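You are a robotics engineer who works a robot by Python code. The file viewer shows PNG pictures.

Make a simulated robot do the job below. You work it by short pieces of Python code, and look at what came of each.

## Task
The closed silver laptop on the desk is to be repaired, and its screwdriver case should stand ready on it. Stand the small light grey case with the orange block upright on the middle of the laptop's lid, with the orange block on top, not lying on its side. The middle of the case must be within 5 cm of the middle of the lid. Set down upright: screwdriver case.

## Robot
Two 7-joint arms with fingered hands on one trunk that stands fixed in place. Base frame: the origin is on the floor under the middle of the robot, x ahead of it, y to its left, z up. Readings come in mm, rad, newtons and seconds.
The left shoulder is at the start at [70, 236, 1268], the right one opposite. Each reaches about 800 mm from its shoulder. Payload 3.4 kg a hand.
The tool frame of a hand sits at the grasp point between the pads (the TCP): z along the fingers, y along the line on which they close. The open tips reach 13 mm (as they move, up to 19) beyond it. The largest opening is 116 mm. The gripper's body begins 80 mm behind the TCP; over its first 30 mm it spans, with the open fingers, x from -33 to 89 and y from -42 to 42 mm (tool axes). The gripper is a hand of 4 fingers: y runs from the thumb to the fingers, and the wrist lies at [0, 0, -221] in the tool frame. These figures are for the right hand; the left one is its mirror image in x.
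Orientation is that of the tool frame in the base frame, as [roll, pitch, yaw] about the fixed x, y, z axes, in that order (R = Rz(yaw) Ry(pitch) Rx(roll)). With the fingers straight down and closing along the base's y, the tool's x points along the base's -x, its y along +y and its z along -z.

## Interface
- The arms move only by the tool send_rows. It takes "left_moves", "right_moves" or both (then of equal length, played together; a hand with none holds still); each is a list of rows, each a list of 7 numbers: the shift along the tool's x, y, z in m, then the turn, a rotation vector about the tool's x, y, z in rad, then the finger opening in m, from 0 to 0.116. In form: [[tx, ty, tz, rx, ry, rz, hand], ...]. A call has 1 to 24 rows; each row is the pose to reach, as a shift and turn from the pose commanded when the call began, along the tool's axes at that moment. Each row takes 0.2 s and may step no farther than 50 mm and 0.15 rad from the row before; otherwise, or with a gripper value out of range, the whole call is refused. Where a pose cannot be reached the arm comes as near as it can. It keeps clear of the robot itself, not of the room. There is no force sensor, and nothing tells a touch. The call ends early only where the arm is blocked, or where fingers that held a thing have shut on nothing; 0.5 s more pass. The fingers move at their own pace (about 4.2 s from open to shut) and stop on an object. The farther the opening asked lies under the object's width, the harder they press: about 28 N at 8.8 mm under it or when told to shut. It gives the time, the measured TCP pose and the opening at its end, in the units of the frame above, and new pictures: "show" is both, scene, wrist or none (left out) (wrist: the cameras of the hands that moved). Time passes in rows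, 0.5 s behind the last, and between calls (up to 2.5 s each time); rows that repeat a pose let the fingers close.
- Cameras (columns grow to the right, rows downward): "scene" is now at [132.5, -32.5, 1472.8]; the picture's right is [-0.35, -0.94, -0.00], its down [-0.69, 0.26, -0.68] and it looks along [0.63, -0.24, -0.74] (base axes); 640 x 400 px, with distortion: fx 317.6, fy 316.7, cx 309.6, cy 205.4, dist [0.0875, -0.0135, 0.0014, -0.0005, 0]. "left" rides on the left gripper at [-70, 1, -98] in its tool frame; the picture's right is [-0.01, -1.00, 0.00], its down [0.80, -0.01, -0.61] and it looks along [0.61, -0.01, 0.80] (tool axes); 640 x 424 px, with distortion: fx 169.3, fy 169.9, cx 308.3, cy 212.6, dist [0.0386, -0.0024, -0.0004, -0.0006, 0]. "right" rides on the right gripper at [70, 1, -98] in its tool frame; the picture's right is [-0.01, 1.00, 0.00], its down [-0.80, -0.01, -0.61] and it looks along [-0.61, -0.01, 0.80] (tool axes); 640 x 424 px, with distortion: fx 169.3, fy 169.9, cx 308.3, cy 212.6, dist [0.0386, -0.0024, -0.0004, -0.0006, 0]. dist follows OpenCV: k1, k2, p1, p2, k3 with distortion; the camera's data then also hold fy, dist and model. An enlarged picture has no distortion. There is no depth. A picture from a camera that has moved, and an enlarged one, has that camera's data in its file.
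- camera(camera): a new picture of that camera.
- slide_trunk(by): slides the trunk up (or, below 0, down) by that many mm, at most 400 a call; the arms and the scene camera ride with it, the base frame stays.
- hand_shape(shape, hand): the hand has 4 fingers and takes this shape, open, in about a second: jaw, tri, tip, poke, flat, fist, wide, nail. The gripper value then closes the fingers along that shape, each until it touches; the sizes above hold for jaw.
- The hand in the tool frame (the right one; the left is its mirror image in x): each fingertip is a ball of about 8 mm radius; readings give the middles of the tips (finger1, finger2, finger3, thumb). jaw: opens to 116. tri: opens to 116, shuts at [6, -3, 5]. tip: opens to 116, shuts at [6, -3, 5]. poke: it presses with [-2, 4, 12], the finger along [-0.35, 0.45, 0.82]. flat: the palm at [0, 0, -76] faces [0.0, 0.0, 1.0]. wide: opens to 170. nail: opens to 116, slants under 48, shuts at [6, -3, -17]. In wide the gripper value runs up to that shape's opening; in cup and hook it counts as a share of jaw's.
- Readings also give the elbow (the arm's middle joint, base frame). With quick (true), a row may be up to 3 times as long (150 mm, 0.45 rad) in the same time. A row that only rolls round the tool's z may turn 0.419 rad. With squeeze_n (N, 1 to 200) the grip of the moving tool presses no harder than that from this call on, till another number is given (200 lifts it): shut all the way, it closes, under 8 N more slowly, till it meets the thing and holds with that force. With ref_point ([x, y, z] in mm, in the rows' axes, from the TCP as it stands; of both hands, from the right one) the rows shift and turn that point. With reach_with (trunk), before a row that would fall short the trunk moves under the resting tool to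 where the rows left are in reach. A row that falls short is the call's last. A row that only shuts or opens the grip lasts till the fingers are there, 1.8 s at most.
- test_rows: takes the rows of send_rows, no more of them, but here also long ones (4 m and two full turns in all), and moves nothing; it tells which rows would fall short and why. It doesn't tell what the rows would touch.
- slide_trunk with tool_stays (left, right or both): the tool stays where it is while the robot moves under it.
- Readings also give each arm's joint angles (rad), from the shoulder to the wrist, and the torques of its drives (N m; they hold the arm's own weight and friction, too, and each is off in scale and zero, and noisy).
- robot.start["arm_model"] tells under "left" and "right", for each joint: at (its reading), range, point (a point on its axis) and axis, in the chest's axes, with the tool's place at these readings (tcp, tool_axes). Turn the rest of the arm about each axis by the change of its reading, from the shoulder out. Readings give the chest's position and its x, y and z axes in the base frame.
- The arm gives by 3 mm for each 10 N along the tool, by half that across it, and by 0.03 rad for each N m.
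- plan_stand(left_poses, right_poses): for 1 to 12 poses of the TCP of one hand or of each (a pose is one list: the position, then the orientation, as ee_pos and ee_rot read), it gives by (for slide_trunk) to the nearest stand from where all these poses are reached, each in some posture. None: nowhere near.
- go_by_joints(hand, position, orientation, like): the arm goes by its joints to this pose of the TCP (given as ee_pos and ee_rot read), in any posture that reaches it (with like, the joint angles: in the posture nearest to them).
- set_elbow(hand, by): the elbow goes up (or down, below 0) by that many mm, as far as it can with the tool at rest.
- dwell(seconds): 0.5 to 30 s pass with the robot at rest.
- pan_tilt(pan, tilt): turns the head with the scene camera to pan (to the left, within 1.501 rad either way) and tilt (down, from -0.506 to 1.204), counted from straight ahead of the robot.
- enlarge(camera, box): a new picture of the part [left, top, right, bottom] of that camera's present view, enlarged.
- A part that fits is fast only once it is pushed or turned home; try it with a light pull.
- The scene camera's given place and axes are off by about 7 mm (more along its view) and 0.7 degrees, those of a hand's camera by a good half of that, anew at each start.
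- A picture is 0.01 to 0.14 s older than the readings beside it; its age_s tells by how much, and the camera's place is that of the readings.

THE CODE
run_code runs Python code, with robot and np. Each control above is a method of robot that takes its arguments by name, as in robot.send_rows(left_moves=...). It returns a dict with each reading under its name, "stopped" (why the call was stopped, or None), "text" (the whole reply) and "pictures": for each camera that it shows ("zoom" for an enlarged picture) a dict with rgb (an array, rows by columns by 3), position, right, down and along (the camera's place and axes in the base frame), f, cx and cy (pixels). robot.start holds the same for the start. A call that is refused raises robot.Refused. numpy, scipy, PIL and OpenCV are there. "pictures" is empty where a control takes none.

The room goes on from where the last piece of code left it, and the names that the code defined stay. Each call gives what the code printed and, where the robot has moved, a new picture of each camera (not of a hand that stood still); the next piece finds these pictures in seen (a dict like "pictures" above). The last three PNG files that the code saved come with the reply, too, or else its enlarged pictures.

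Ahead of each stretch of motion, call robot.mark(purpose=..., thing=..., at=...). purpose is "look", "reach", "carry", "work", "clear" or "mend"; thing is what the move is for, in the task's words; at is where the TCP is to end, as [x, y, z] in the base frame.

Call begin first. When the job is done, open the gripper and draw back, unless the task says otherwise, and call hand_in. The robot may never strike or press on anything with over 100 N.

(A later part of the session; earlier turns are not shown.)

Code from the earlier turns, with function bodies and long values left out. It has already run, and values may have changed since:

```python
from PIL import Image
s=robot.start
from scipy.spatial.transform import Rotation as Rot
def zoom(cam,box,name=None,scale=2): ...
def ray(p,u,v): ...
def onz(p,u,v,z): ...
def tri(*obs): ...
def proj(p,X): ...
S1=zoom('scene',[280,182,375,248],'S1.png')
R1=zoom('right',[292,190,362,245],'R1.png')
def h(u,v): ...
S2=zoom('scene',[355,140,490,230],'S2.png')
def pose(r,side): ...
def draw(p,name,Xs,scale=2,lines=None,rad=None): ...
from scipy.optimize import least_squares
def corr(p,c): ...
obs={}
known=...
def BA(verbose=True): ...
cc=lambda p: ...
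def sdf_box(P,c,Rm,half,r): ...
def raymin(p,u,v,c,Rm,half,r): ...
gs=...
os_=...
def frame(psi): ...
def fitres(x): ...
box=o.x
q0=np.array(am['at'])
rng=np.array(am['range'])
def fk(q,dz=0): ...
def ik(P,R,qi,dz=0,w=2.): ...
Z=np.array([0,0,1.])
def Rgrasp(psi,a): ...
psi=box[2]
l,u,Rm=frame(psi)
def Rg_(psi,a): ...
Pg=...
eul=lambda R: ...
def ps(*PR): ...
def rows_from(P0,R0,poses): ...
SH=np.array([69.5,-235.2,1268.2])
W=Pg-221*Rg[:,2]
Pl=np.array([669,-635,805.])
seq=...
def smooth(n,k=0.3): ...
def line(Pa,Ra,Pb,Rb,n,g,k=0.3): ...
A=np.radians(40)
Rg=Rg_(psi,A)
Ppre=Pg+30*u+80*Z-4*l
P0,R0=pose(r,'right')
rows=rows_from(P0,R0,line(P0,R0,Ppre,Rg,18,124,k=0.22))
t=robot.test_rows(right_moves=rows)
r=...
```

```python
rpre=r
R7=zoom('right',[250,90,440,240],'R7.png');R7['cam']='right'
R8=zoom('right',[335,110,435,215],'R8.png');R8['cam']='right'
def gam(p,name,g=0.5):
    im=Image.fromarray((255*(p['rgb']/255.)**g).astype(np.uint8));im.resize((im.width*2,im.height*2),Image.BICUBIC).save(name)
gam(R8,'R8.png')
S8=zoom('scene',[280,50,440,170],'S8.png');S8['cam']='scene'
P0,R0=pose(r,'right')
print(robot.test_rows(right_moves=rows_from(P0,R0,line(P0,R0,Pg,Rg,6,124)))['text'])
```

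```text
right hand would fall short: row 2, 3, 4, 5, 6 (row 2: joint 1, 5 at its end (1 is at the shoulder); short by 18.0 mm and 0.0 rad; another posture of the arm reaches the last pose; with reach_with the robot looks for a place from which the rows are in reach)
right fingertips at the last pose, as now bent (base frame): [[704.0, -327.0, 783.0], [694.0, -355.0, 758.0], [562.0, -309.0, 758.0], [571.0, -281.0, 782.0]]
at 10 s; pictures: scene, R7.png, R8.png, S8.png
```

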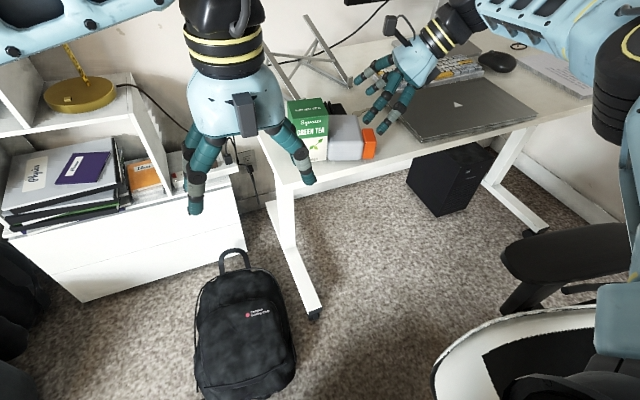

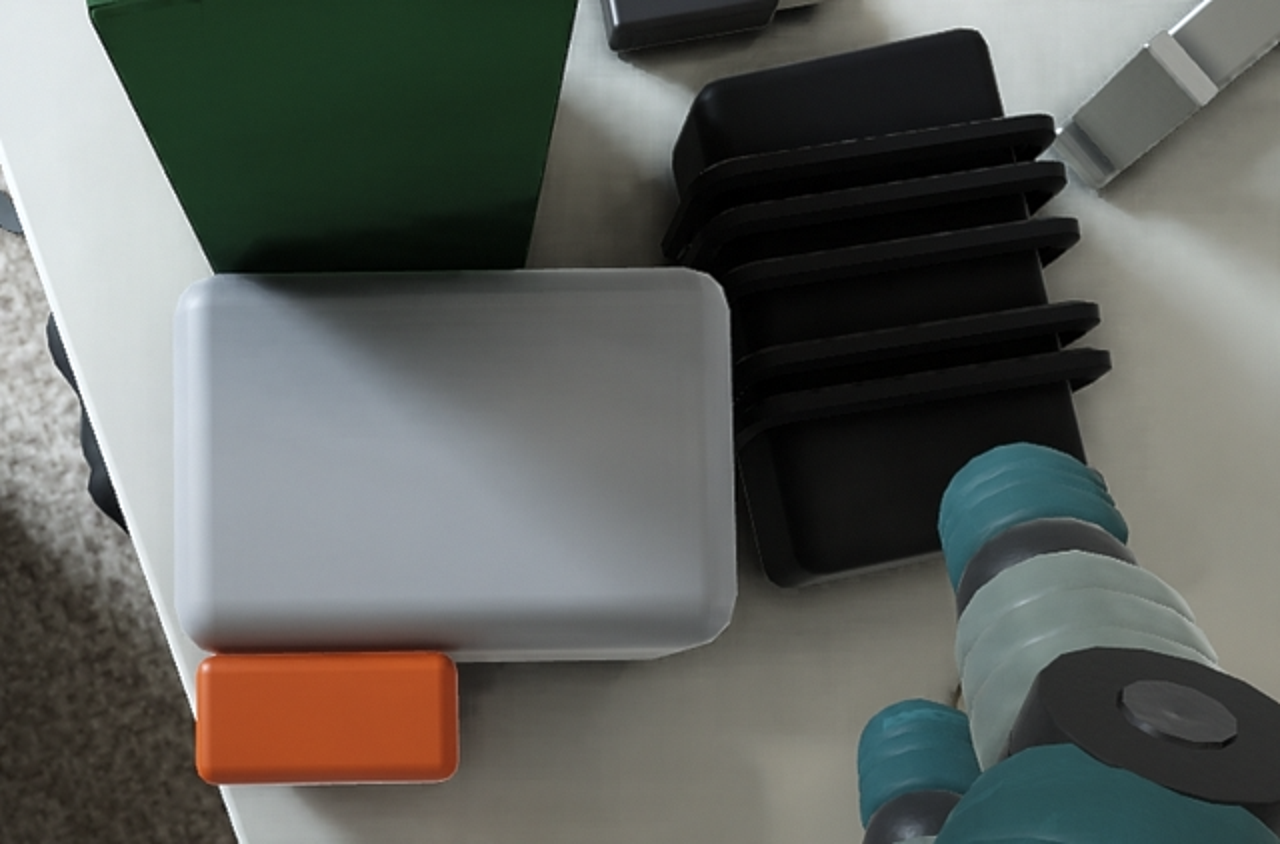

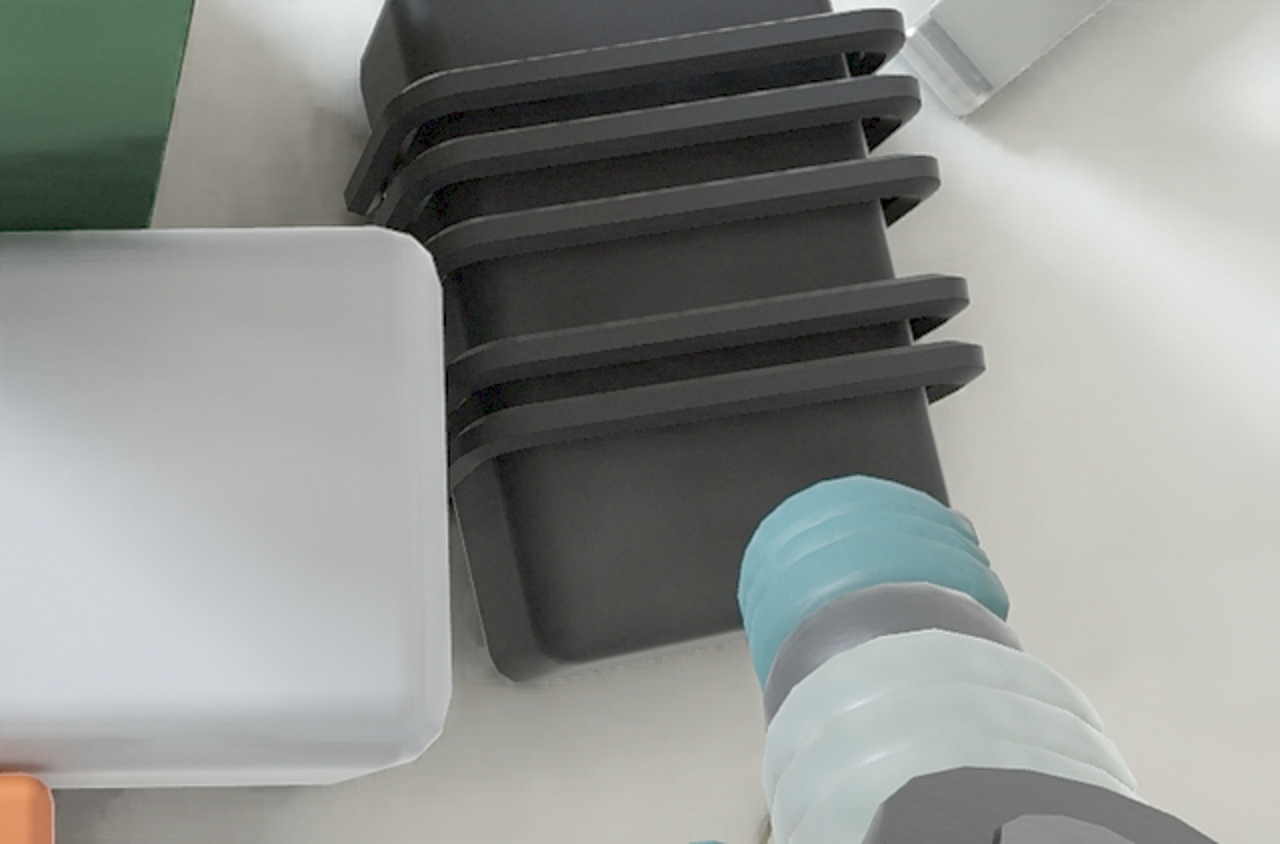

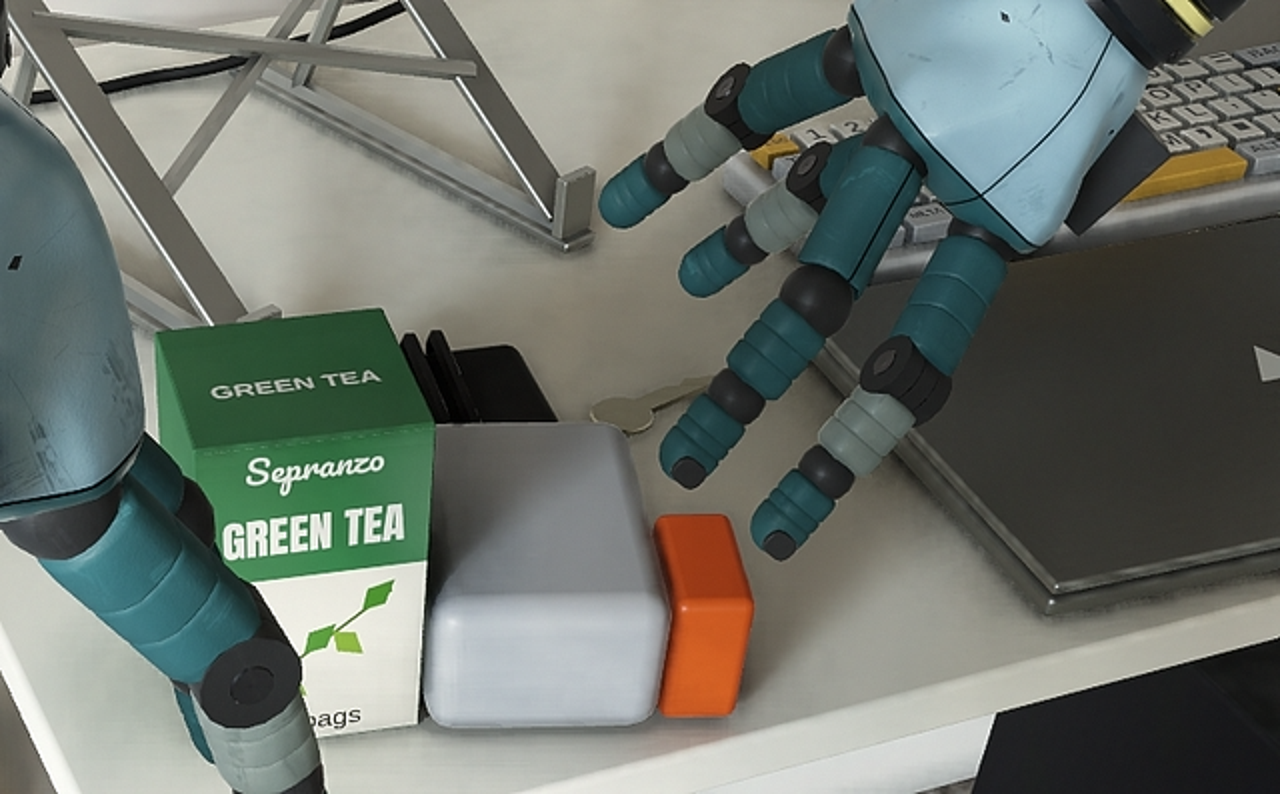

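```python
Pp,Rp=pose(rpre,'right')
tips2=[Pp+Rp@np.array(t) for t in [[19,70,2.4],[-19,70,2.4],[-19,-70,2.4],[19,-70,2.4]]]
for k,uv in {'tea top FL':(195,452),'tea top FR':(435,423),'tea top BR':(382,308),'tea top BL':(156,332),'tea bot FR':(417,723),'key head':(622,413),'lap FL':(1057,583),'logo top':(1254,345),'logo L':(1263,382)}.items(): obs[k].append((S8,*uv,2.5))
obs['tea top FR'].append((R7,90,10,6))
known+=[(S8,625,203,tips2[0],5),(S8,704,272,tips2[1],5),(S8,780,527,tips2[2],5),(S8,689,456,tips2[3],5)]
C,X=BA()
gs2=[(R7,260,272),(R7,450,270),(R7,650,267),(R7,716,279),(R7,731,330),(R7,734,450),(R7,737,580),(R7,722,632),(R7,620,660),(R7,500,661),(R7,175,330),(R7,174,450),(R7,175,590),(R7,187,286),(R7,188,634),
(S8,480,423),(S8,590,421),(S8,622,430),(S8,640,475),(S8,480,727),(S8,620,725),(S8,425,680)]
os2=[(R7,240,654),(R7,420,651),(R7,458,690),(R7,459,750),(R7,420,783),(R7,240,784),(R7,197,750),(R7,197,690),(R7,202,778),(R7,453,777),(S8,690,514),(S8,740,555),(S8,748,650),(S8,700,717)]
def fitres(x):
    cx,cy,psi,L,H,T,r,ol,oL,oH,oT,orr,zd=x
    l,u,Rm=frame(psi);c=np.array([cx,cy,zd+T/2]);co=c+ol*l+u*(H/2+oH/2)
    return np.array([raymin(cc(p),a,b,c,Rm,[L/2,H/2,T/2],r)*(2 if p is R7 else 1) for p,a,b in gs+gs2]+[raymin(cc(p),a,b,co,Rm,[oL/2,oH/2,oT/2],orr)*(2 if p is R7 else 1) for p,a,b in os_+os2]+[zd-X['tea bot FR'][2]])
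o=least_squares(fitres,list(box[:12])+[745.3],x_scale=[1,1,.02]+[1]*10,diff_step=1e-4)
box=o.x;print(np.round(box,2).tolist(),np.degrees(box[2]));print(o.fun)
psi=box[2];l,u,Rm=frame(psi);ZD=box[12];c0=np.array([box[0],box[1],ZD])
loc=lambda P:(np.array(P)-c0)@Rm
print('holder bottom',[loc(onz(cc(R8),*h(*uv),ZD+3)) for uv in [(455,510),(487,655),(497,672),(515,682),(560,672),(735,633),(347,205),(362,75)]])
print('holder top',[loc(onz(cc(R8),*h(*uv),ZD+26)) for uv in [(500,470),(530,630),(565,660),(735,625),(930,410)]])
print('fin1',[loc(onz(cc(R8),*h(*uv),ZD+34)) for uv in [(510,410),(515,437),(960,342),(965,368)]])
print('fin1 back',[ (loc(t[0]),t[1]) for t in [tri((cc(R8),*h(968,355)),(cc(S8),*h(434,331)),(cc(S1),*h(596,38)),(cc(R1),*h(386,753)))]])
print('holder BR',[ (loc(t[0]),t[1]) for t in [tri((cc(S8),*h(513,347)),(cc(S1),*h(708,57)),(cc(R1),*h(290,712)))]])
print('tips',[loc(t) for t in tips2])
```

```text
16.98738537667264 {'scene': array([-0.19,  6.29, -5.95, -6.21, 11.84,  1.27]), 'right': array([ 1.81, -1.53, -2.62, -8.28,  4.8 , -3.91]), 'left': array([ 0.05,  0.96,  5.63,  1.83, -1.09,  8.25])}
tea top FL [ 617.99 -189.51  855.38] [0.99 0.66 0.82]
tea top FR [ 607.58 -257.15  855.71] [0.7  0.59 0.67]
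tea top BR [ 670.06 -266.96  856.05] [1.08 0.73 0.84]
tea top BL [ 681.3  -199.05  855.52] [1.11 0.73 0.84]
tea bot FL [ 617.78 -189.22  746.76] [1.21 0.77 1.21]
tea bot FR [ 607.27 -257.15  746.83] [1.17 0.76 1.15]
key head [ 743.67 -399.5   748.56] [1.59 1.05 1.2 ]
logo top [ 683.41 -635.7   761.35] [1.77 1.54 1.47]
logo L [ 661.31 -622.68  761.27] [1.69 1.48 1.47]
logo R [ 660.28 -646.61  761.12] [1.75 1.56 1.56]
lap FL [ 582.57 -478.26  760.88] [1.3  1.12 1.38]
lap BL [ 773.91 -489.63  761.06] [2.16 1.51 1.55]
dot [612.97  -5.75 151.1 ] [2.69 1.41 6.13]
desk corner [ 566.55 -147.45  746.08] [1.24 0.9  1.27]
cab [951.72 -67.37  20.32] [ 7.77  1.98 12.91]
[('scene', array([-0.04,  1.26, -0.74, -0.69,  1.32,  0.14])), ('right', array([ 0.6 , -0.51, -0.65, -1.38,  0.8 , -0.65])), ('left', array([ 0.02,  0.32,  1.41,  0.3 , -0.18,  1.38]))]
[639.1, -309.71, -0.33, 108.86, 74.49, 50.29, 9.2, -25.03, 49.97, 25.35, 46.1, 4.27, 745.39] -19.033948387338548
[-0.1  -0.07 -0.21 -0.18 -0.43 -0.5   0.48  0.73 -0.01  0.15  0.22  0.68
  0.22 -0.41  0.58  0.32  0.02  0.22  0.29 -0.1  -0.54 -0.18 -0.39  0.08
  0.35  0.12 -0.09  0.06  0.07 -0.16  0.23  0.14  0.12  0.48  0.64  0.45
 -0.38  0.52  0.33  0.44  0.21  0.3   0.27  0.15 -0.91 -0.03 -0.38 -0.53
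  0.1   0.02  0.16 -1.5   0.08  0.21 -0.13  0.88 -0.22 -0.01 -1.15 -0.21
 -0.26  0.28  0.17  0.53  0.94  0.42  0.04 -0.81  0.2   0.41 -0.52 -0.44
 -0.23  0.23 -0.36 -0.06 -0.03  0.32  0.13 -0.26  0.02  0.02  0.56  0.51
  0.5   0.38  0.19  0.33  0.19  0.21 -0.59 -1.23 -0.31 -0.45 -0.54  0.07
  0.01  0.04  0.74  0.36 -1.45]
holder bottom [array([68.2 , -8.33,  3.  ]), array([72.87, 15.85,  3.  ]), array([74.44, 18.69,  3.  ]), array([77.37, 20.39,  3.  ]), array([84.84, 18.84,  3.  ]), array([113.94,  12.79,   3.  ]), array([ 51.49, -59.86,   3.  ]), array([ 54.51, -81.93,   3.  ])]
holder top [array([67.68, -8.27, 26.  ]), array([71.49, 15.75, 26.  ]), array([76.56, 20.29, 26.  ]), array([101.97,  15.44,  26.  ]), array([132.16, -16.41,  26.  ])]
fin1 [array([ 66.51, -14.62,  34.  ]), array([ 67.12, -10.7 ,  34.  ]), array([131.49, -23.59,  34.  ]), array([132.06, -19.8 ,  34.  ])]
fin1 back [(array([132.01, -21.01,  35.96]), [0.7, 0.5, 0.5, 0.5])]
holder BR [(array([131.58,   8.26,  29.38]), [0.4, 0.4, 0.1])]
tips [array([ 63.54,  28.43, 119.31]), array([63.29, 57.66, 95.03]), array([-76.7 ,  55.96,  94.43]), array([-76.44,  26.73, 118.7 ])]
at 10 s; pictures: none, as the robot has not moved
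```

```python
a=42;Rg=Rg_(psi,np.radians(a));Pg=c0+18*u-3.5*l+31.1*Z
zl=761.
cor={n:onz(cc(p),*h(a_,b_),zl) for n,(p,a_,b_) in {'FL':(S2,412,707),'BL':(S2,168,328),'BR':(S2,860,168)}.items()}
LC=(cor['FL']+cor['BR'])/2;print(cor,LC)
P0,R0=pose(rpre,'right')
def path(d,off):
    Rl=Rg_(np.radians(d+90),np.radians(a-90));dv=np.array([np.cos(np.radians(d)),np.sin(np.radians(d)),0])
    Pl=LC-6*dv+55.3*Z
    seq=[(Pg-37*Rg[:,2],Rg,116),(Pg,Rg,116),(Pg+25*u+30*Z,Rg,116)]
    A=seq[-1][0];B=Pl+30*Z
    for t in np.linspace(0,1,7)[1:]:
        Rt=Rg_(psi+(np.radians(d+90)-psi)*t,np.radians(a-90*t))
        Wt=(A-221*Rg[:,2])*(1-t)+(B-221*Rl[:,2])*t
        Pt=Wt+221*Rt[:,2];Pt[2]=A[2]*(1-t)+B[2]*t+20*np.sin(np.pi*t)
        seq.append((Pt,Rt,116))
    seq+=[(Pl,Rl,116),(Pl-100*Rl[:,2],Rl,116)]
    return [(P+Z*off,R,g) for P,R,g in seq]
for off in (85,100,115,130):
    for d in (-25,-33,-42):
        print(off,d,robot.test_rows(right_moves=rows_from(P0,R0,path(d,off)))['text'].split('\n')[0])
```

```text
{'FL': array([ 582.4 , -477.35,  761.  ]), 'BL': array([ 774.12, -489.22,  761.  ]), 'BR': array([ 759.26, -790.73,  761.  ])} [ 670.83 -634.04  761.  ]
85 -25 right hand would fall short: row 2 (row 2: joint 1, 5 at its end (1 is at the shoulder); short by 37.0 mm and 0.0 rad; another posture of the arm reaches the last pose; with reach_with the robot looks for a place from which the rows are in reach)
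85 -33 right hand would fall short: row 2 (row 2: joint 1, 5 at its end (1 is at the shoulder); short by 37.0 mm and 0.0 rad; another posture of the arm reaches the last pose; with reach_with the robot looks for a place from which the rows are in reach)
85 -42 right hand would fall short: row 2, 6 (row 2: joint 1, 5 at its end (1 is at the shoulder); short by 37.0 mm and 0.0 rad; another posture of the arm reaches the last pose; with reach_with the robot looks for a place from which the rows are in reach)
100 -25 right hand would fall short: row 2, 5, 6, 7 (row 2: joint 1, 5 at its end (1 is at the shoulder); short by 13.0 mm and 0.0 rad; another posture of the arm reaches the last pose; with reach_with the robot looks for a place from which the rows are in reach)
100 -33 right hand would fall short: row 2, 5, 6, 7 (row 2: joint 1, 5 at its end (1 is at the shoulder); short by 13.0 mm and 0.0 rad; another posture of the arm reaches the last pose; with reach_with the robot looks for a place from which the rows are in reach)
100 -42 right hand would fall short: row 2, 5, 6, 7, 8 (row 2: joint 1, 5 at its end (1 is at the shoulder); short by 13.0 mm and 0.0 rad; another posture of the arm reaches the last pose; with reach_with the robot looks for a place from which the rows are in reach)
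115 -25 right hand would fall short: row 5, 6, 7, 8 (row 5: joint 1, 2 at its end (1 is at the shoulder); short by 60.0 mm and 0.314 rad; another posture of the arm reaches the last pose; with reach_with the robot looks for a place from which the rows are in reach)
115 -33 right hand would fall short: row 5, 6, 7, 8 (row 5: joint 1, 2 at its end (1 is at the shoulder); short by 67.0 mm and 0.332 rad; another posture of the arm reaches the last pose; with reach_with the robot looks for a place from which the rows are in reach)
115 -42 right hand would fall short: row 5, 6, 7, 8, 9 (row 5: joint 1, 2 at its end (1 is at the shoulder); short by 66.0 mm and 0.314 rad; another posture of the arm reaches the last pose; with reach_with the robot looks for a place from which the rows are in reach)
130 -25 right hand would fall short: row 4, 5, 6, 7, 8, 9 (row 4: joint 1, 2 at its end (1 is at the shoulder); short by 24.0 mm and 0.122 rad; another posture of the arm reaches the last pose; with reach_with the robot looks for a place from which the rows are in reach)
130 -33 right hand would fall short: row 4, 5, 6, 7, 8, 9 (row 4: joint 1, 2 at its end (1 is at the shoulder); short by 23.0 mm and 0.122 rad; another posture of the arm reaches the last pose; with reach_with the robot looks for a place from which the rows are in reach)
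130 -42 right hand would fall short: row 4, 5, 6, 7, 8, 9 (row 4: joint 1, 2 at its end (1 is at the shoulder); short by 21.0 mm and 0.105 rad; another posture of the arm reaches the last pose; with reach_with the robot looks for a place from which the rows are in reach)
at 10 s; pictures: scene
```

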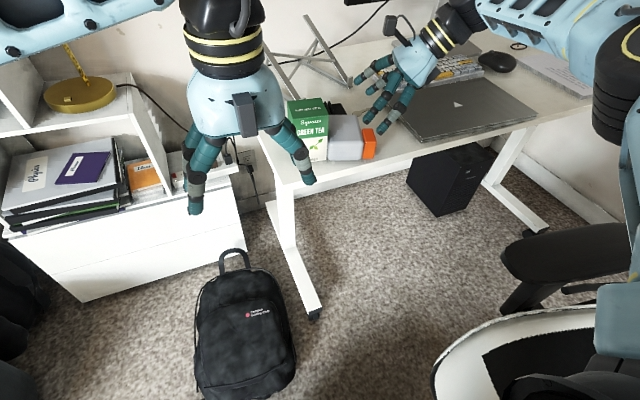

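```python
qn=np.array(rpre['right_joint angles'])
print(fk(qn,-285)[0],fk(qn,-285)[2][[1,3,5]])
from scipy.optimize import minimize
def margin(P,R,dz):
    def con(x):
        p,r,_=fk(x[:7],dz);return np.r_[(p-P)/300,Rot.from_matrix(r@R.T).as_rotvec()]
    o=minimize(lambda x:-x[7],np.r_[qn,0],constraints=[{'type':'eq','fun':con},{'type':'ineq','fun':lambda x:np.r_[x[:7]-rng[:,0]-x[7],rng[:,1]-x[:7]-x[7]]}],method='SLSQP');return o.x
def placepose(d,tilt=None):
    Rl=Rg_(np.radians(d+90),np.radians(a-90));dv=np.array([np.cos(np.radians(d)),np.sin(np.radians(d)),0])
    return LC-6*dv+55.3*Z,Rl
for off in (110,120,130,145,160):
    print(off,margin(Pg,Rg,-285-off),margin(Pg-37*Rg[:,2],Rg,-285-off)[[3,7]],margin(*placepose(-33),-285-off))
def path2(d,off,n=10):
    Pl,Rl=placepose(d);SHo=np.array([70.5,-236,983.2-off])
    seq=[(Pg-30*Rg[:,2],Rg,116),(Pg-15*Rg[:,2],Rg,116),(Pg,Rg,116),(Pg+18*u+25*Z-8*l,Rg,116)]
    A=seq[-1][0];B=Pl+20*Z;rv=Rot.from_matrix(Rg.T@Rl).as_rotvec()
    for t in np.linspace(0,1,n+1)[1:]:
        Rt=Rg@Rot.from_rotvec(rv*t).as_matrix()
        Pt=A+(B-A)*t+np.sin(np.pi*t)*np.array([-20,8,25.])
        seq.append((Pt,Rt,116))
    seq+=[(Pl,Rl,116),(Pl-100*Rl[:,2],Rl,116)]
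    return seq,[round(float(np.linalg.norm(P-221*R[:,2]-SHo))) for P,R,g in seq]
for off in (115,125,135):
    for d in (-25,-33,-42):
        seq,ds=path2(d,off)
        print(off,d,ds,robot.test_rows(right_moves=rows_from(P0,R0,[(P+Z*off,R,g) for P,R,g in seq]))['text'].split('\n')[0][:140])
```

```text
[ 615.22 -346.24  857.02] [[  69.45 -235.21  983.19]
 [ 269.65 -412.39 1047.85]
 [ 566.38 -479.04 1027.43]]
110 [-1.18  2.46  0.8   0.64  2.89 -1.43  0.09 -0.03] [ 0.52 -0.02] [-0.94  2.36  0.41  0.74  2.08 -0.68 -1.19  0.21]
120 [-1.17  2.47  0.81  0.62  2.89 -1.45  0.1  -0.02] [ 0.48 -0.02] [-0.94  2.36  0.44  0.72  2.07 -0.71 -1.2   0.21]
130 [-1.17  2.48  0.82  0.6   2.88 -1.47  0.11 -0.02] [ 0.43 -0.02] [-0.94  2.36  0.47  0.7   2.05 -0.74 -1.22  0.21]
145 [-1.16  2.5   0.83  0.55  2.87 -1.51  0.13 -0.01] [ 0.29 -0.05] [-0.95  2.36  0.53  0.65  2.04 -0.79 -1.25  0.2 ]
160 [-1.16  2.53  0.84  0.49  2.87 -1.56  0.14 -0.01] [ 2.00e-01 -4.23e+13] [-1.39  2.57 -0.05 -0.19  3.1  -1.08 -1.59 -0.24]
115 -25 [570, 567, 565, 563, 572, 578, 581, 581, 578, 574, 569, 564, 563, 565, 561, 507] every row is in reach
115 -33 [570, 567, 565, 563, 572, 579, 582, 582, 580, 576, 571, 566, 562, 562, 558, 503] every row is in reach
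115 -42 [570, 567, 565, 563, 573, 580, 584, 585, 584, 580, 575, 570, 566, 565, 561, 507] right hand would fall short: row 7, 8, 9, 10 (row 7: joint 1, 2 at its end (1 is at the shoulder); short by 15.0 mm and 0.087 rad; another p
125 -25 [572, 569, 566, 565, 574, 581, 584, 584, 581, 577, 572, 567, 565, 567, 563, 510] right hand would fall short: row 7, 8, 9, 10 (row 7: joint 1, 2 at its end (1 is at the shoulder); short by 15.0 mm and 0.105 rad; another p
125 -33 [572, 569, 566, 565, 575, 582, 585, 586, 583, 579, 574, 569, 565, 564, 560, 506] right hand would fall short: row 7, 8, 9, 10 (row 7: joint 1, 2 at its end (1 is at the shoulder); short by 29.0 mm and 0.209 rad; another p
125 -42 [572, 569, 566, 565, 575, 583, 587, 588, 587, 584, 579, 573, 569, 567, 563, 510] right hand would fall short: row 6, 7, 8, 9, 10, 11 (row 6: joint 1, 2 at its end (1 is at the shoulder); short by 8.0 mm and 0.052 rad; ano
135 -25 [574, 571, 568, 567, 577, 584, 587, 587, 585, 580, 575, 570, 568, 569, 565, 514] right hand would fall short: row 6, 7, 8, 9, 10, 11 (row 6: joint 1, 2 at its end (1 is at the shoulder); short by 9.0 mm and 0.052 rad; ano
135 -33 [574, 571, 568, 567, 577, 584, 588, 589, 587, 583, 577, 572, 568, 567, 562, 510] right hand would fall short: row 6, 7, 8, 9, 10, 11 (row 6: joint 1, 2 at its end (1 is at the shoulder); short by 16.0 mm and 0.105 rad; an
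135 -42 [574, 571, 568, 567, 578, 585, 590, 592, 591, 587, 582, 576, 572, 569, 565, 513] right hand would fall short: row 6, 7, 8, 9, 10, 11 (row 6: joint 1, 2 at its end (1 is at the shoulder); short by 16.0 mm and 0.087 rad; an
at 10 s; pictures: scene
```

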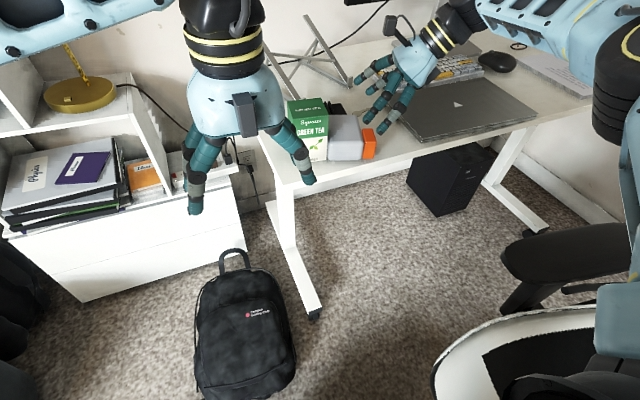

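```python
def setgrasp(a_,up=(-1.5,40.),dl=-3.5):
    global a,Rg,Pg
    a=a_;Rg=Rg_(psi,np.radians(a));Pg=c0+up[0]*u+up[1]*Z+dl*l-19*Rg[:,0]-6.5*Rg[:,2]
def path3(d,off,n=10,rmax=560):
    Pl,Rl=placepose(d);SHo=np.array([70.5,-236,983.2-off])
    seq=[(Pg-30*Rg[:,2],Rg,116),(Pg-15*Rg[:,2],Rg,116),(Pg,Rg,116),(Pg+18*u+25*Z-8*l,Rg,116)]
    A=seq[-1][0];B=Pl+20*Z;rv=Rot.from_matrix(Rg.T@Rl).as_rotvec()
    for t in np.linspace(0,1,n+1)[1:]:
        Rt=Rg@Rot.from_rotvec(rv*t).as_matrix()
        Pt=A+(B-A)*t+np.sin(np.pi*t)*np.array([-40,15,25.])
        seq.append((Pt,Rt,116))
    seq+=[(Pl,Rl,116),(Pl-100*Rl[:,2],Rl,116)]
    return seq,[round(float(np.linalg.norm(P-221*R[:,2]-SHo))) for P,R,g in seq]
off_fk=P0-fk(qn,-285)[0]
for a_ in (33,35,37):
  setgrasp(a_);print(a_,loc(Pg),loc(Pg+Rg@[-19,0,6.5]))
  for off in (50,65,80,95,110):
    seq,ds=path3(-30,off)
    print(' ',off,max(ds),margin(Pg-off_fk,Rg,-285-off)[7].round(3),robot.test_rows(right_moves=rows_from(P0,R0,[(P+Z*off,R,g) for P,R,g in seq]))['text'].split('\n')[0][:130])
print(margin(P0-off_fk,R0,-285))
```

```text
33 [-3.5  17.97 35.1 ] [-3.5  30.37 19.3 ]
  50 562 -0.007 right hand would fall short: row 3 (row 3: joint 1, 5 at its end (1 is at the shoulder); short by 8.0 mm and 0.0 rad; another post
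  65 564 0.011 every row is in reach
  80 566 0.026 every row is in reach
  95 569 0.038 every row is in reach
  110 572 0.044 every row is in reach
35 [-3.5  17.79 34.43] [-3.5  29.63 18.2 ]
  50 562 -0.021 right hand would fall short: row 3 (row 3: joint 1, 5 at its end (1 is at the shoulder); short by 16.0 mm and 0.0 rad; another pos
  65 564 -0.002 every row is in reach
  80 566 0.014 every row is in reach
  95 568 0.028 every row is in reach
  110 571 0.038 every row is in reach
37 [-3.5  17.59 33.76] [-3.5  28.85 17.13]
  50 562 -0.035 right hand would fall short: row 2, 3 (row 2: joint 1, 5 at its end (1 is at the shoulder); short by 15.0 mm and 0.0 rad; another 
  65 564 -0.016 right hand would fall short: row 3 (row 3: joint 1, 5 at its end (1 is at the shoulder); short by 16.0 mm and 0.0 rad; another pos
  80 566 0.001 every row is in reach
  95 568 0.016 every row is in reach
  110 571 0.028 every row is in reach
[-1.15  2.38  0.74  0.78  2.86 -1.35  0.06  0.  ]
at 10 s; pictures: scene
```

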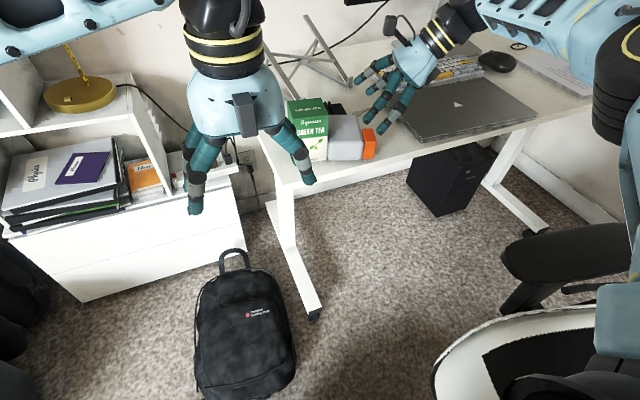

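```python
setgrasp(35)
robot.mark(purpose='reach',thing='screwdriver case',at=[float(x) for x in Pg])
r=robot.slide_trunk(by=-95,tool_stays='right');print(r['stopped'],r['right_ee_pos'],r['right_ee_rot'],r['chest position'],r['right_joint angles'])
P0,R0=pose(r,'right')
Pst=Pg-20*Rg[:,2]
rows=rows_from(P0,R0,line(P0,R0,Pst,Rg,7,120))
t=robot.test_rows(right_moves=rows+rows_from(P0,R0,[(Pg,Rg,120)]));print(t['text'])
def show(r):
    P,R=pose(r,'right');print(r['stopped'],r['time'],P,r['right_ee_rot'],r['right_gripper_width'],r['right_fingertips'],r['right_joint angles'],r['right_joint torques'],r['chest position'])
    print('loc',loc(P),[loc(P+R@np.array(t)) for t in r['right_fingertips']])
if 'every row is in reach' in t['text']:
    r=robot.send_rows(right_moves=rows);show(r);print(loc(Pst),eul(Rg))
```

```text
None [619.2, -347.9, 855.7] [3.136, -0.693, 1.23] [2.2, -2.2, 887.8] [-1.086, 2.494, 0.798, 0.518, 2.841, -1.592, 0.147]
every row is in reach
right fingertips at the last pose, as now bent (base frame): [[700.0, -332.0, 788.0], [690.0, -361.0, 766.0], [557.0, -316.0, 766.0], [568.0, -286.0, 787.0]]
None 14.3 [ 624.2 -336.4  795.1] [-3.14, -0.615, 1.242] 118.6 [[19.2, 68.5, 2.6], [-19.2, 67.7, 4.1], [-18.7, -67.9, 3.3], [18.3, -68.4, 3.5]] [-1.148, 2.44, 0.89, 0.696, 2.677, -1.45, 0.176] [13.38, 2.61, 3.45, -2.1, 0.45, 0.14, 0.0] [2.8, -1.3, 888.4]
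loc [-5.39 30.09 49.71] [array([63.05, 12.61, 58.58]), array([62.35, 43.11, 35.2 ]), array([-73.24,  43.75,  36.32]), array([-73.85,  13.42,  57.5 ])]
[-3.5  29.26 50.81] [3.141592653589793, -0.6108652381980153, 1.2385912577811737]
at 14 s; pictures: scene, right, left
```

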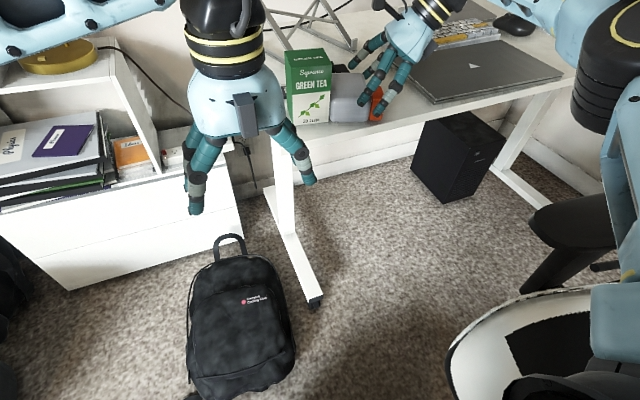

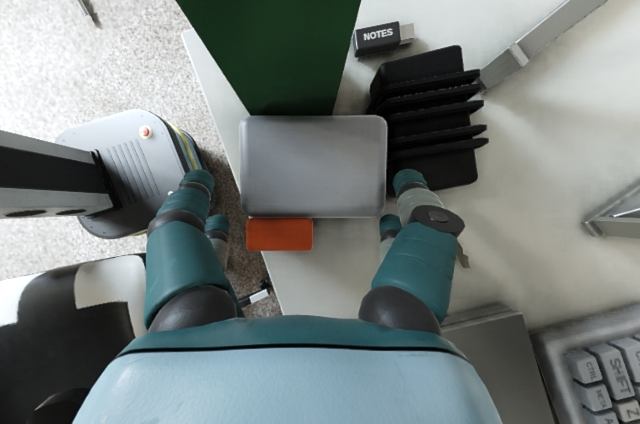

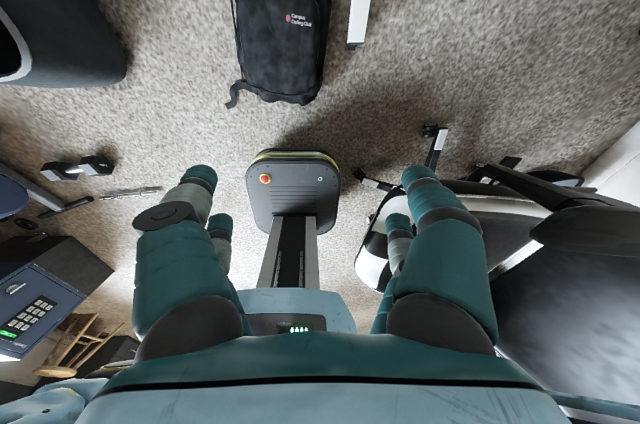

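```python
rst=r
R9=zoom('right',[170,85,450,270],'R9.png');R9['cam']='right'
S9=zoom('scene',[310,15,450,130],'S9.png');S9['cam']='scene'
from scipy.spatial import ConvexHull
def boxpts(c,Rm,half,r):
    g=np.array([[np.cos(t)*np.cos(p),np.cos(t)*np.sin(p),np.sin(t)] for t in np.linspace(0,np.pi/2,6) for p in np.linspace(0,np.pi/2,6)])
    return np.concatenate([c+((np.array(half)-r+g*r)*[i,j,k])@Rm.T for i in(-1,1) for j in(-1,1) for k in(-1,1)])
def sil(p,P):
    v=ConvexHull(proj(p,P)).vertices;return P[np.r_[v,v[0]]]
_,_,_,L_,H_,T_,r_,ol,oL,oH,oT,orr,_=box
def casepts(c,Rc): return boxpts(c,Rc,[L_/2,H_/2,T_/2],r_),boxpts(c+Rc@[ol,H_/2+oH/2,0],Rc,[oL/2,oH/2,oT/2],orr)
cm=c0+Z*T_/2
P0,R0=pose(r,'right');tp=[P0+R0@np.array(t) for t in [[19,68,3.4],[-19,68,3.4],[-19,-68,3.4],[19,-68,3.4]]]
for p,n in((R9,'R9.png'),(S9,'S9.png')):
    q=cc(p);q['rgb']=(255*(p['rgb']/255.)**.7).astype(np.uint8);draw(q,n,tp,lines=[sil(q,P) for P in casepts(cm,Rm)],rad=8)
```

```text
at 14 s; pictures: R9.png, S9.png
```

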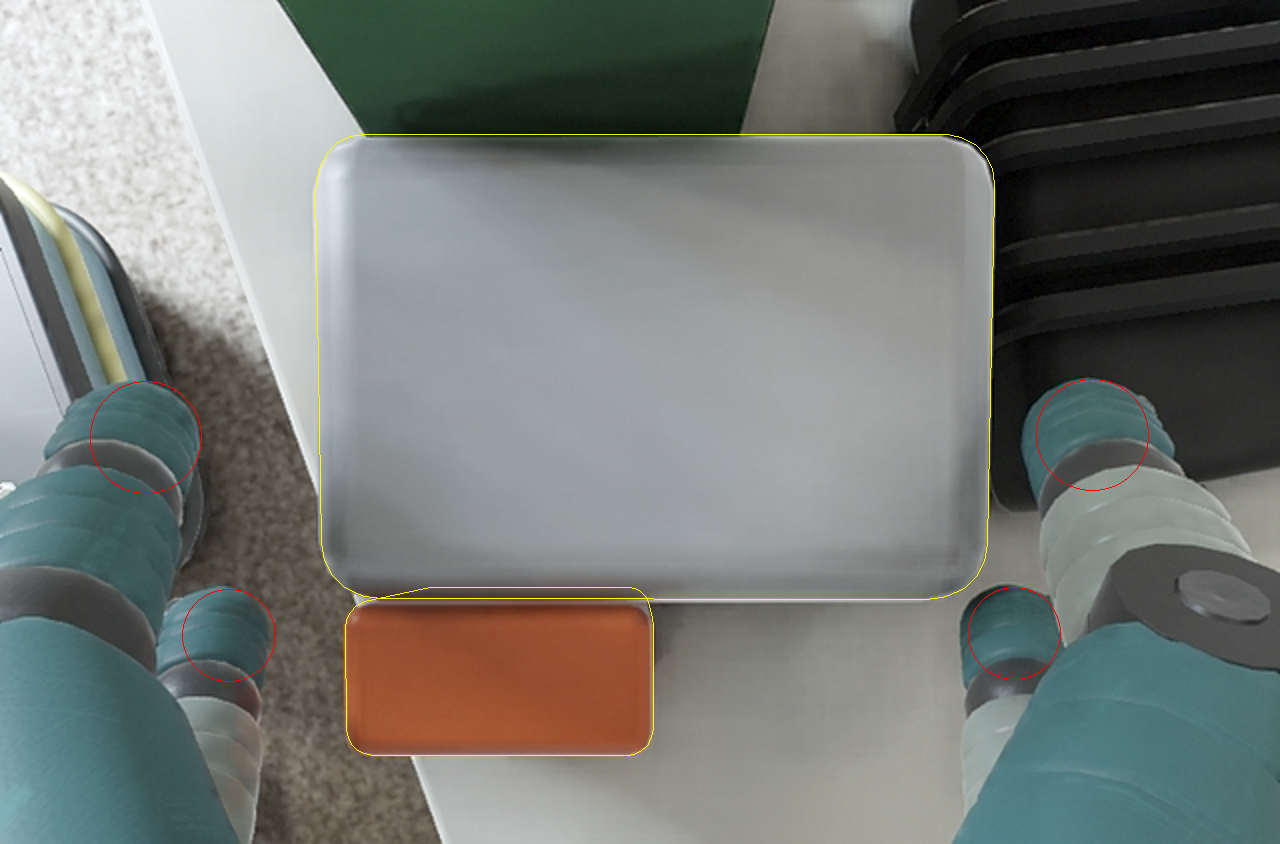

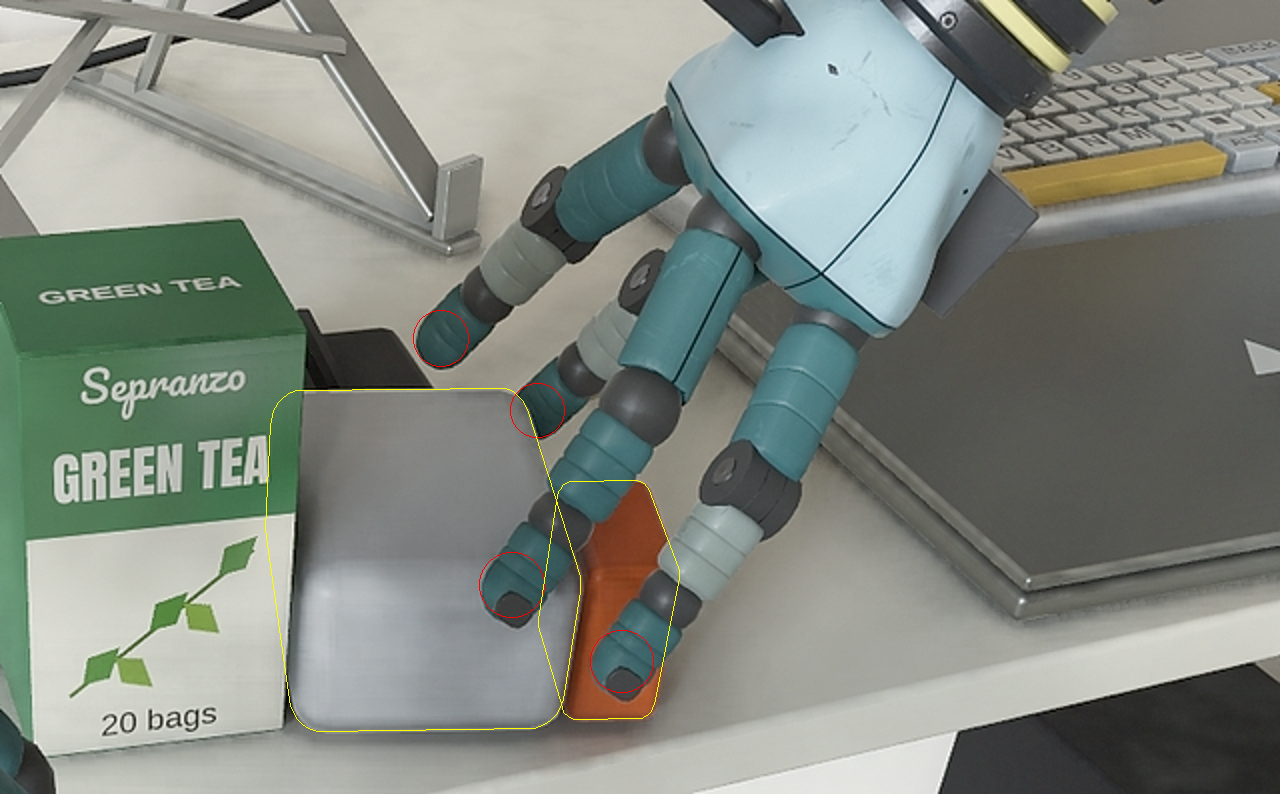

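```python
P0,R0=pose(rst,'right')
Pgo=Pg+0.3*l+0.5*Rg[:,2]
seq=line(P0,R0,Pgo,Rg,4,120)+[(Pgo,Rg,97)]*2
r=robot.send_rows(right_moves=rows_from(P0,R0,seq),squeeze_n=26);show(r);rg=r
R10=zoom('right',[150,50,500,280]);R10['cam']='right'
S10=zoom('scene',[310,15,450,130]);S10['cam']='scene'
P0,R0=pose(r,'right');tp=[P0+R0@np.array(t) for t in r['right_fingertips']]
def over(p,n,c,Rc,tp=[]):
    q=cc(p);q['rgb']=(255*(p['rgb']/255.)**.7).astype(np.uint8);draw(q,n,tp,lines=[sil(q,P) for P in casepts(c,Rc)],rad=8)
over(R10,'R10.png',cm,Rm,tp);over(S10,'S10.png',cm,Rm,tp)
```

```text
None 16.5 [ 629.1 -325.7  779.5] [3.142, -0.614, 1.242] 105.2 [[19.3, 62.2, 3.9], [-19.4, 61.6, 4.3], [-18.5, -58.4, 5.1], [19.3, -59.1, 5.1]] [-1.168, 2.454, 0.871, 0.714, 2.702, -1.403, 0.171] [12.81, 2.36, 3.82, -2.43, 0.6, 0.12, 0.0] [2.7, -1.2, 888.4]
loc [-4.24 18.37 34.11] [array([57.89,  0.13, 42.02]), array([57.4 , 31.53, 19.4 ]), array([-62.6 ,  30.77,  19.3 ]), array([-63.41,  -0.12,  41.08])]
at 17 s; pictures: scene, right, R10.png, S10.png
```

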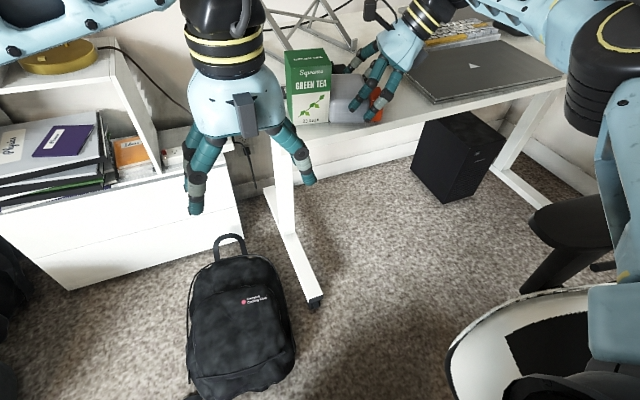

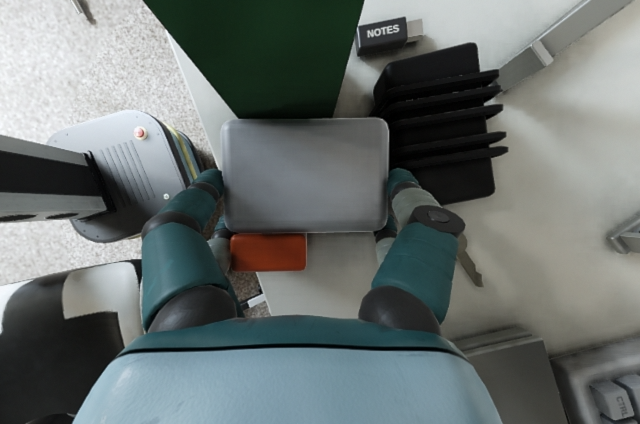

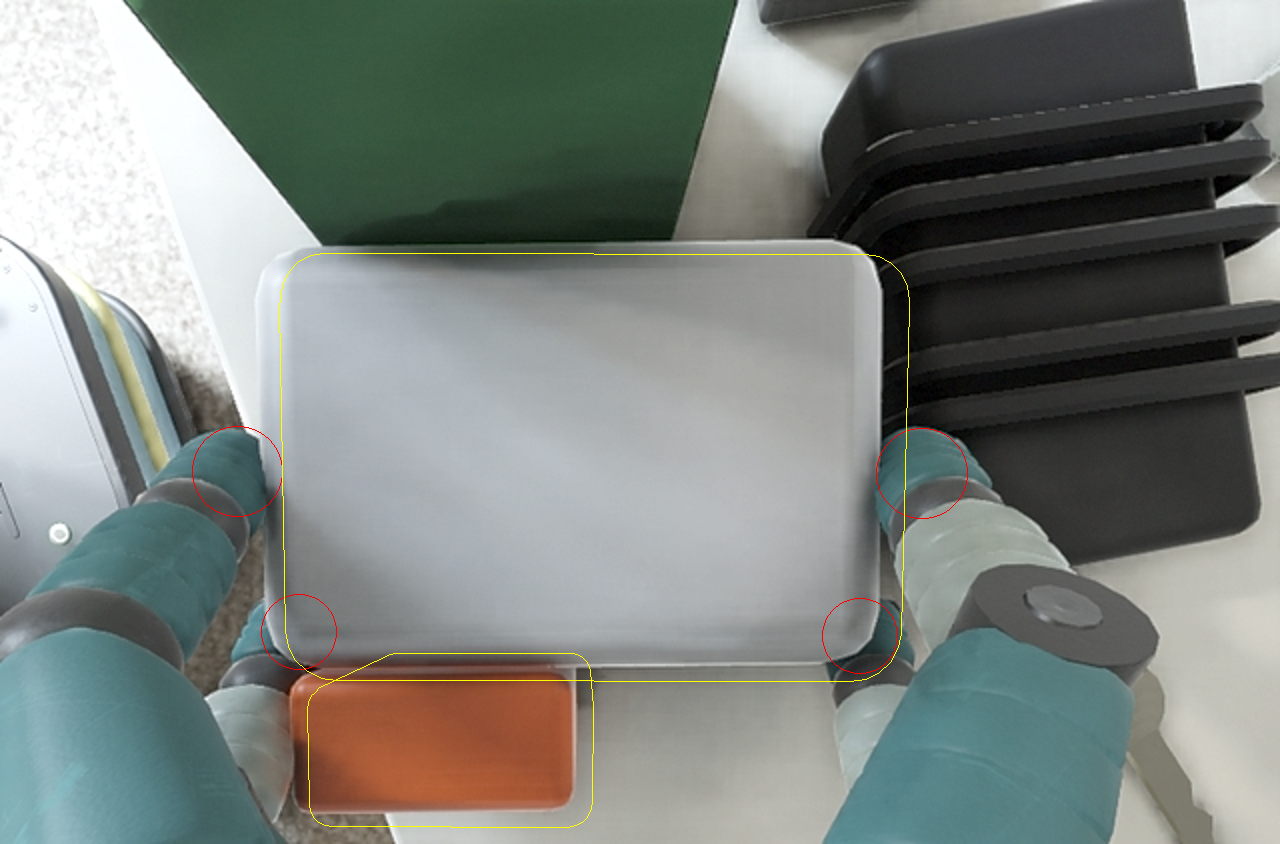

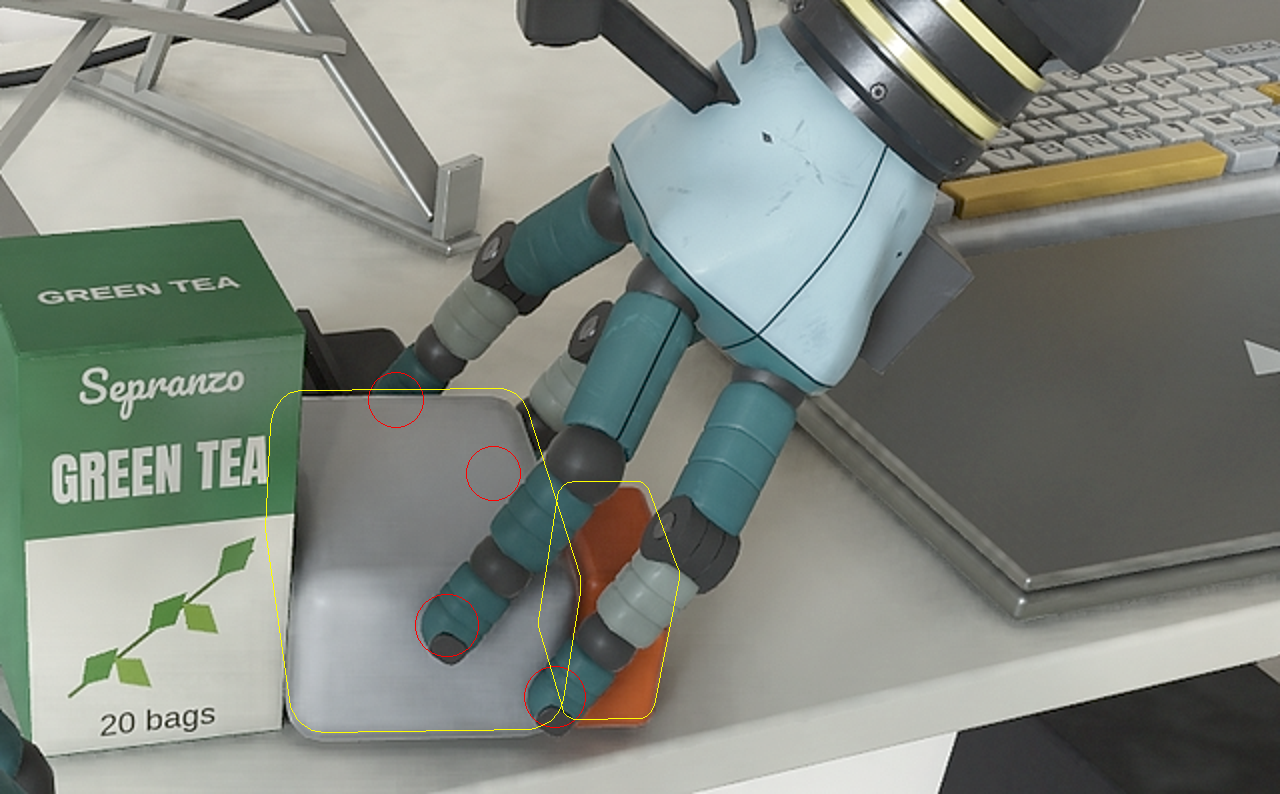

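```python
Pl,Rl=placepose(-30)
robot.mark(purpose='carry',thing='screwdriver case',at=[float(x) for x in Pl])
P0,R0=pose(rg,'right')
P1=P0+26*u+22*Z-8*l
rows=rows_from(P0,R0,line(P0,R0,P1,R0,5,97))
t=robot.test_rows(right_moves=rows);print(t['text'])
if 'every row is in reach' in t['text']:
    r=robot.send_rows(right_moves=rows);show(r);rl=r
    cg=cm-4.5*l-2.5*u
    c_t=R0.T@(cg-P0);R_t=R0.T@Rm
    R11=zoom('right',[150,50,500,280]);R11['cam']='right'
    S11=zoom('scene',[310,15,450,130]);S11['cam']='scene'
    P0,R0=pose(r,'right');tp=[P0+R0@np.array(t) for t in r['right_fingertips']]
    over(R11,'R11.png',P0+R0@c_t,R0@R_t,tp);over(S11,'S11.png',P0+R0@c_t,R0@R_t,tp)
```

```text
every row is in reach
right fingertips at the last pose, as now bent (base frame): [[679.0, -350.0, 809.0], [669.0, -379.0, 786.0], [555.0, -340.0, 786.0], [565.0, -310.0, 808.0]]
None 17.9 [ 615.  -346.4  801. ] [-3.141, -0.616, 1.239] 105.2 [[19.3, 62.2, 3.9], [-19.4, 61.6, 4.3], [-18.5, -58.4, 5.1], [19.3, -59.1, 5.1]] [-1.107, 2.403, 0.86, 0.742, 2.679, -1.454, 0.175] [14.02, 3.02, 4.25, -2.37, 0.74, 0.06, 0.0] [3.0, -1.4, 888.3]
loc [-10.82  42.54  55.61] [array([51.37, 24.49, 63.55]), array([50.78, 55.84, 40.86]), array([-69.22,  54.74,  40.79]), array([-69.93,  23.89,  62.63])]
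at 18 s; pictures: scene, right, R11.png, S11.png
```

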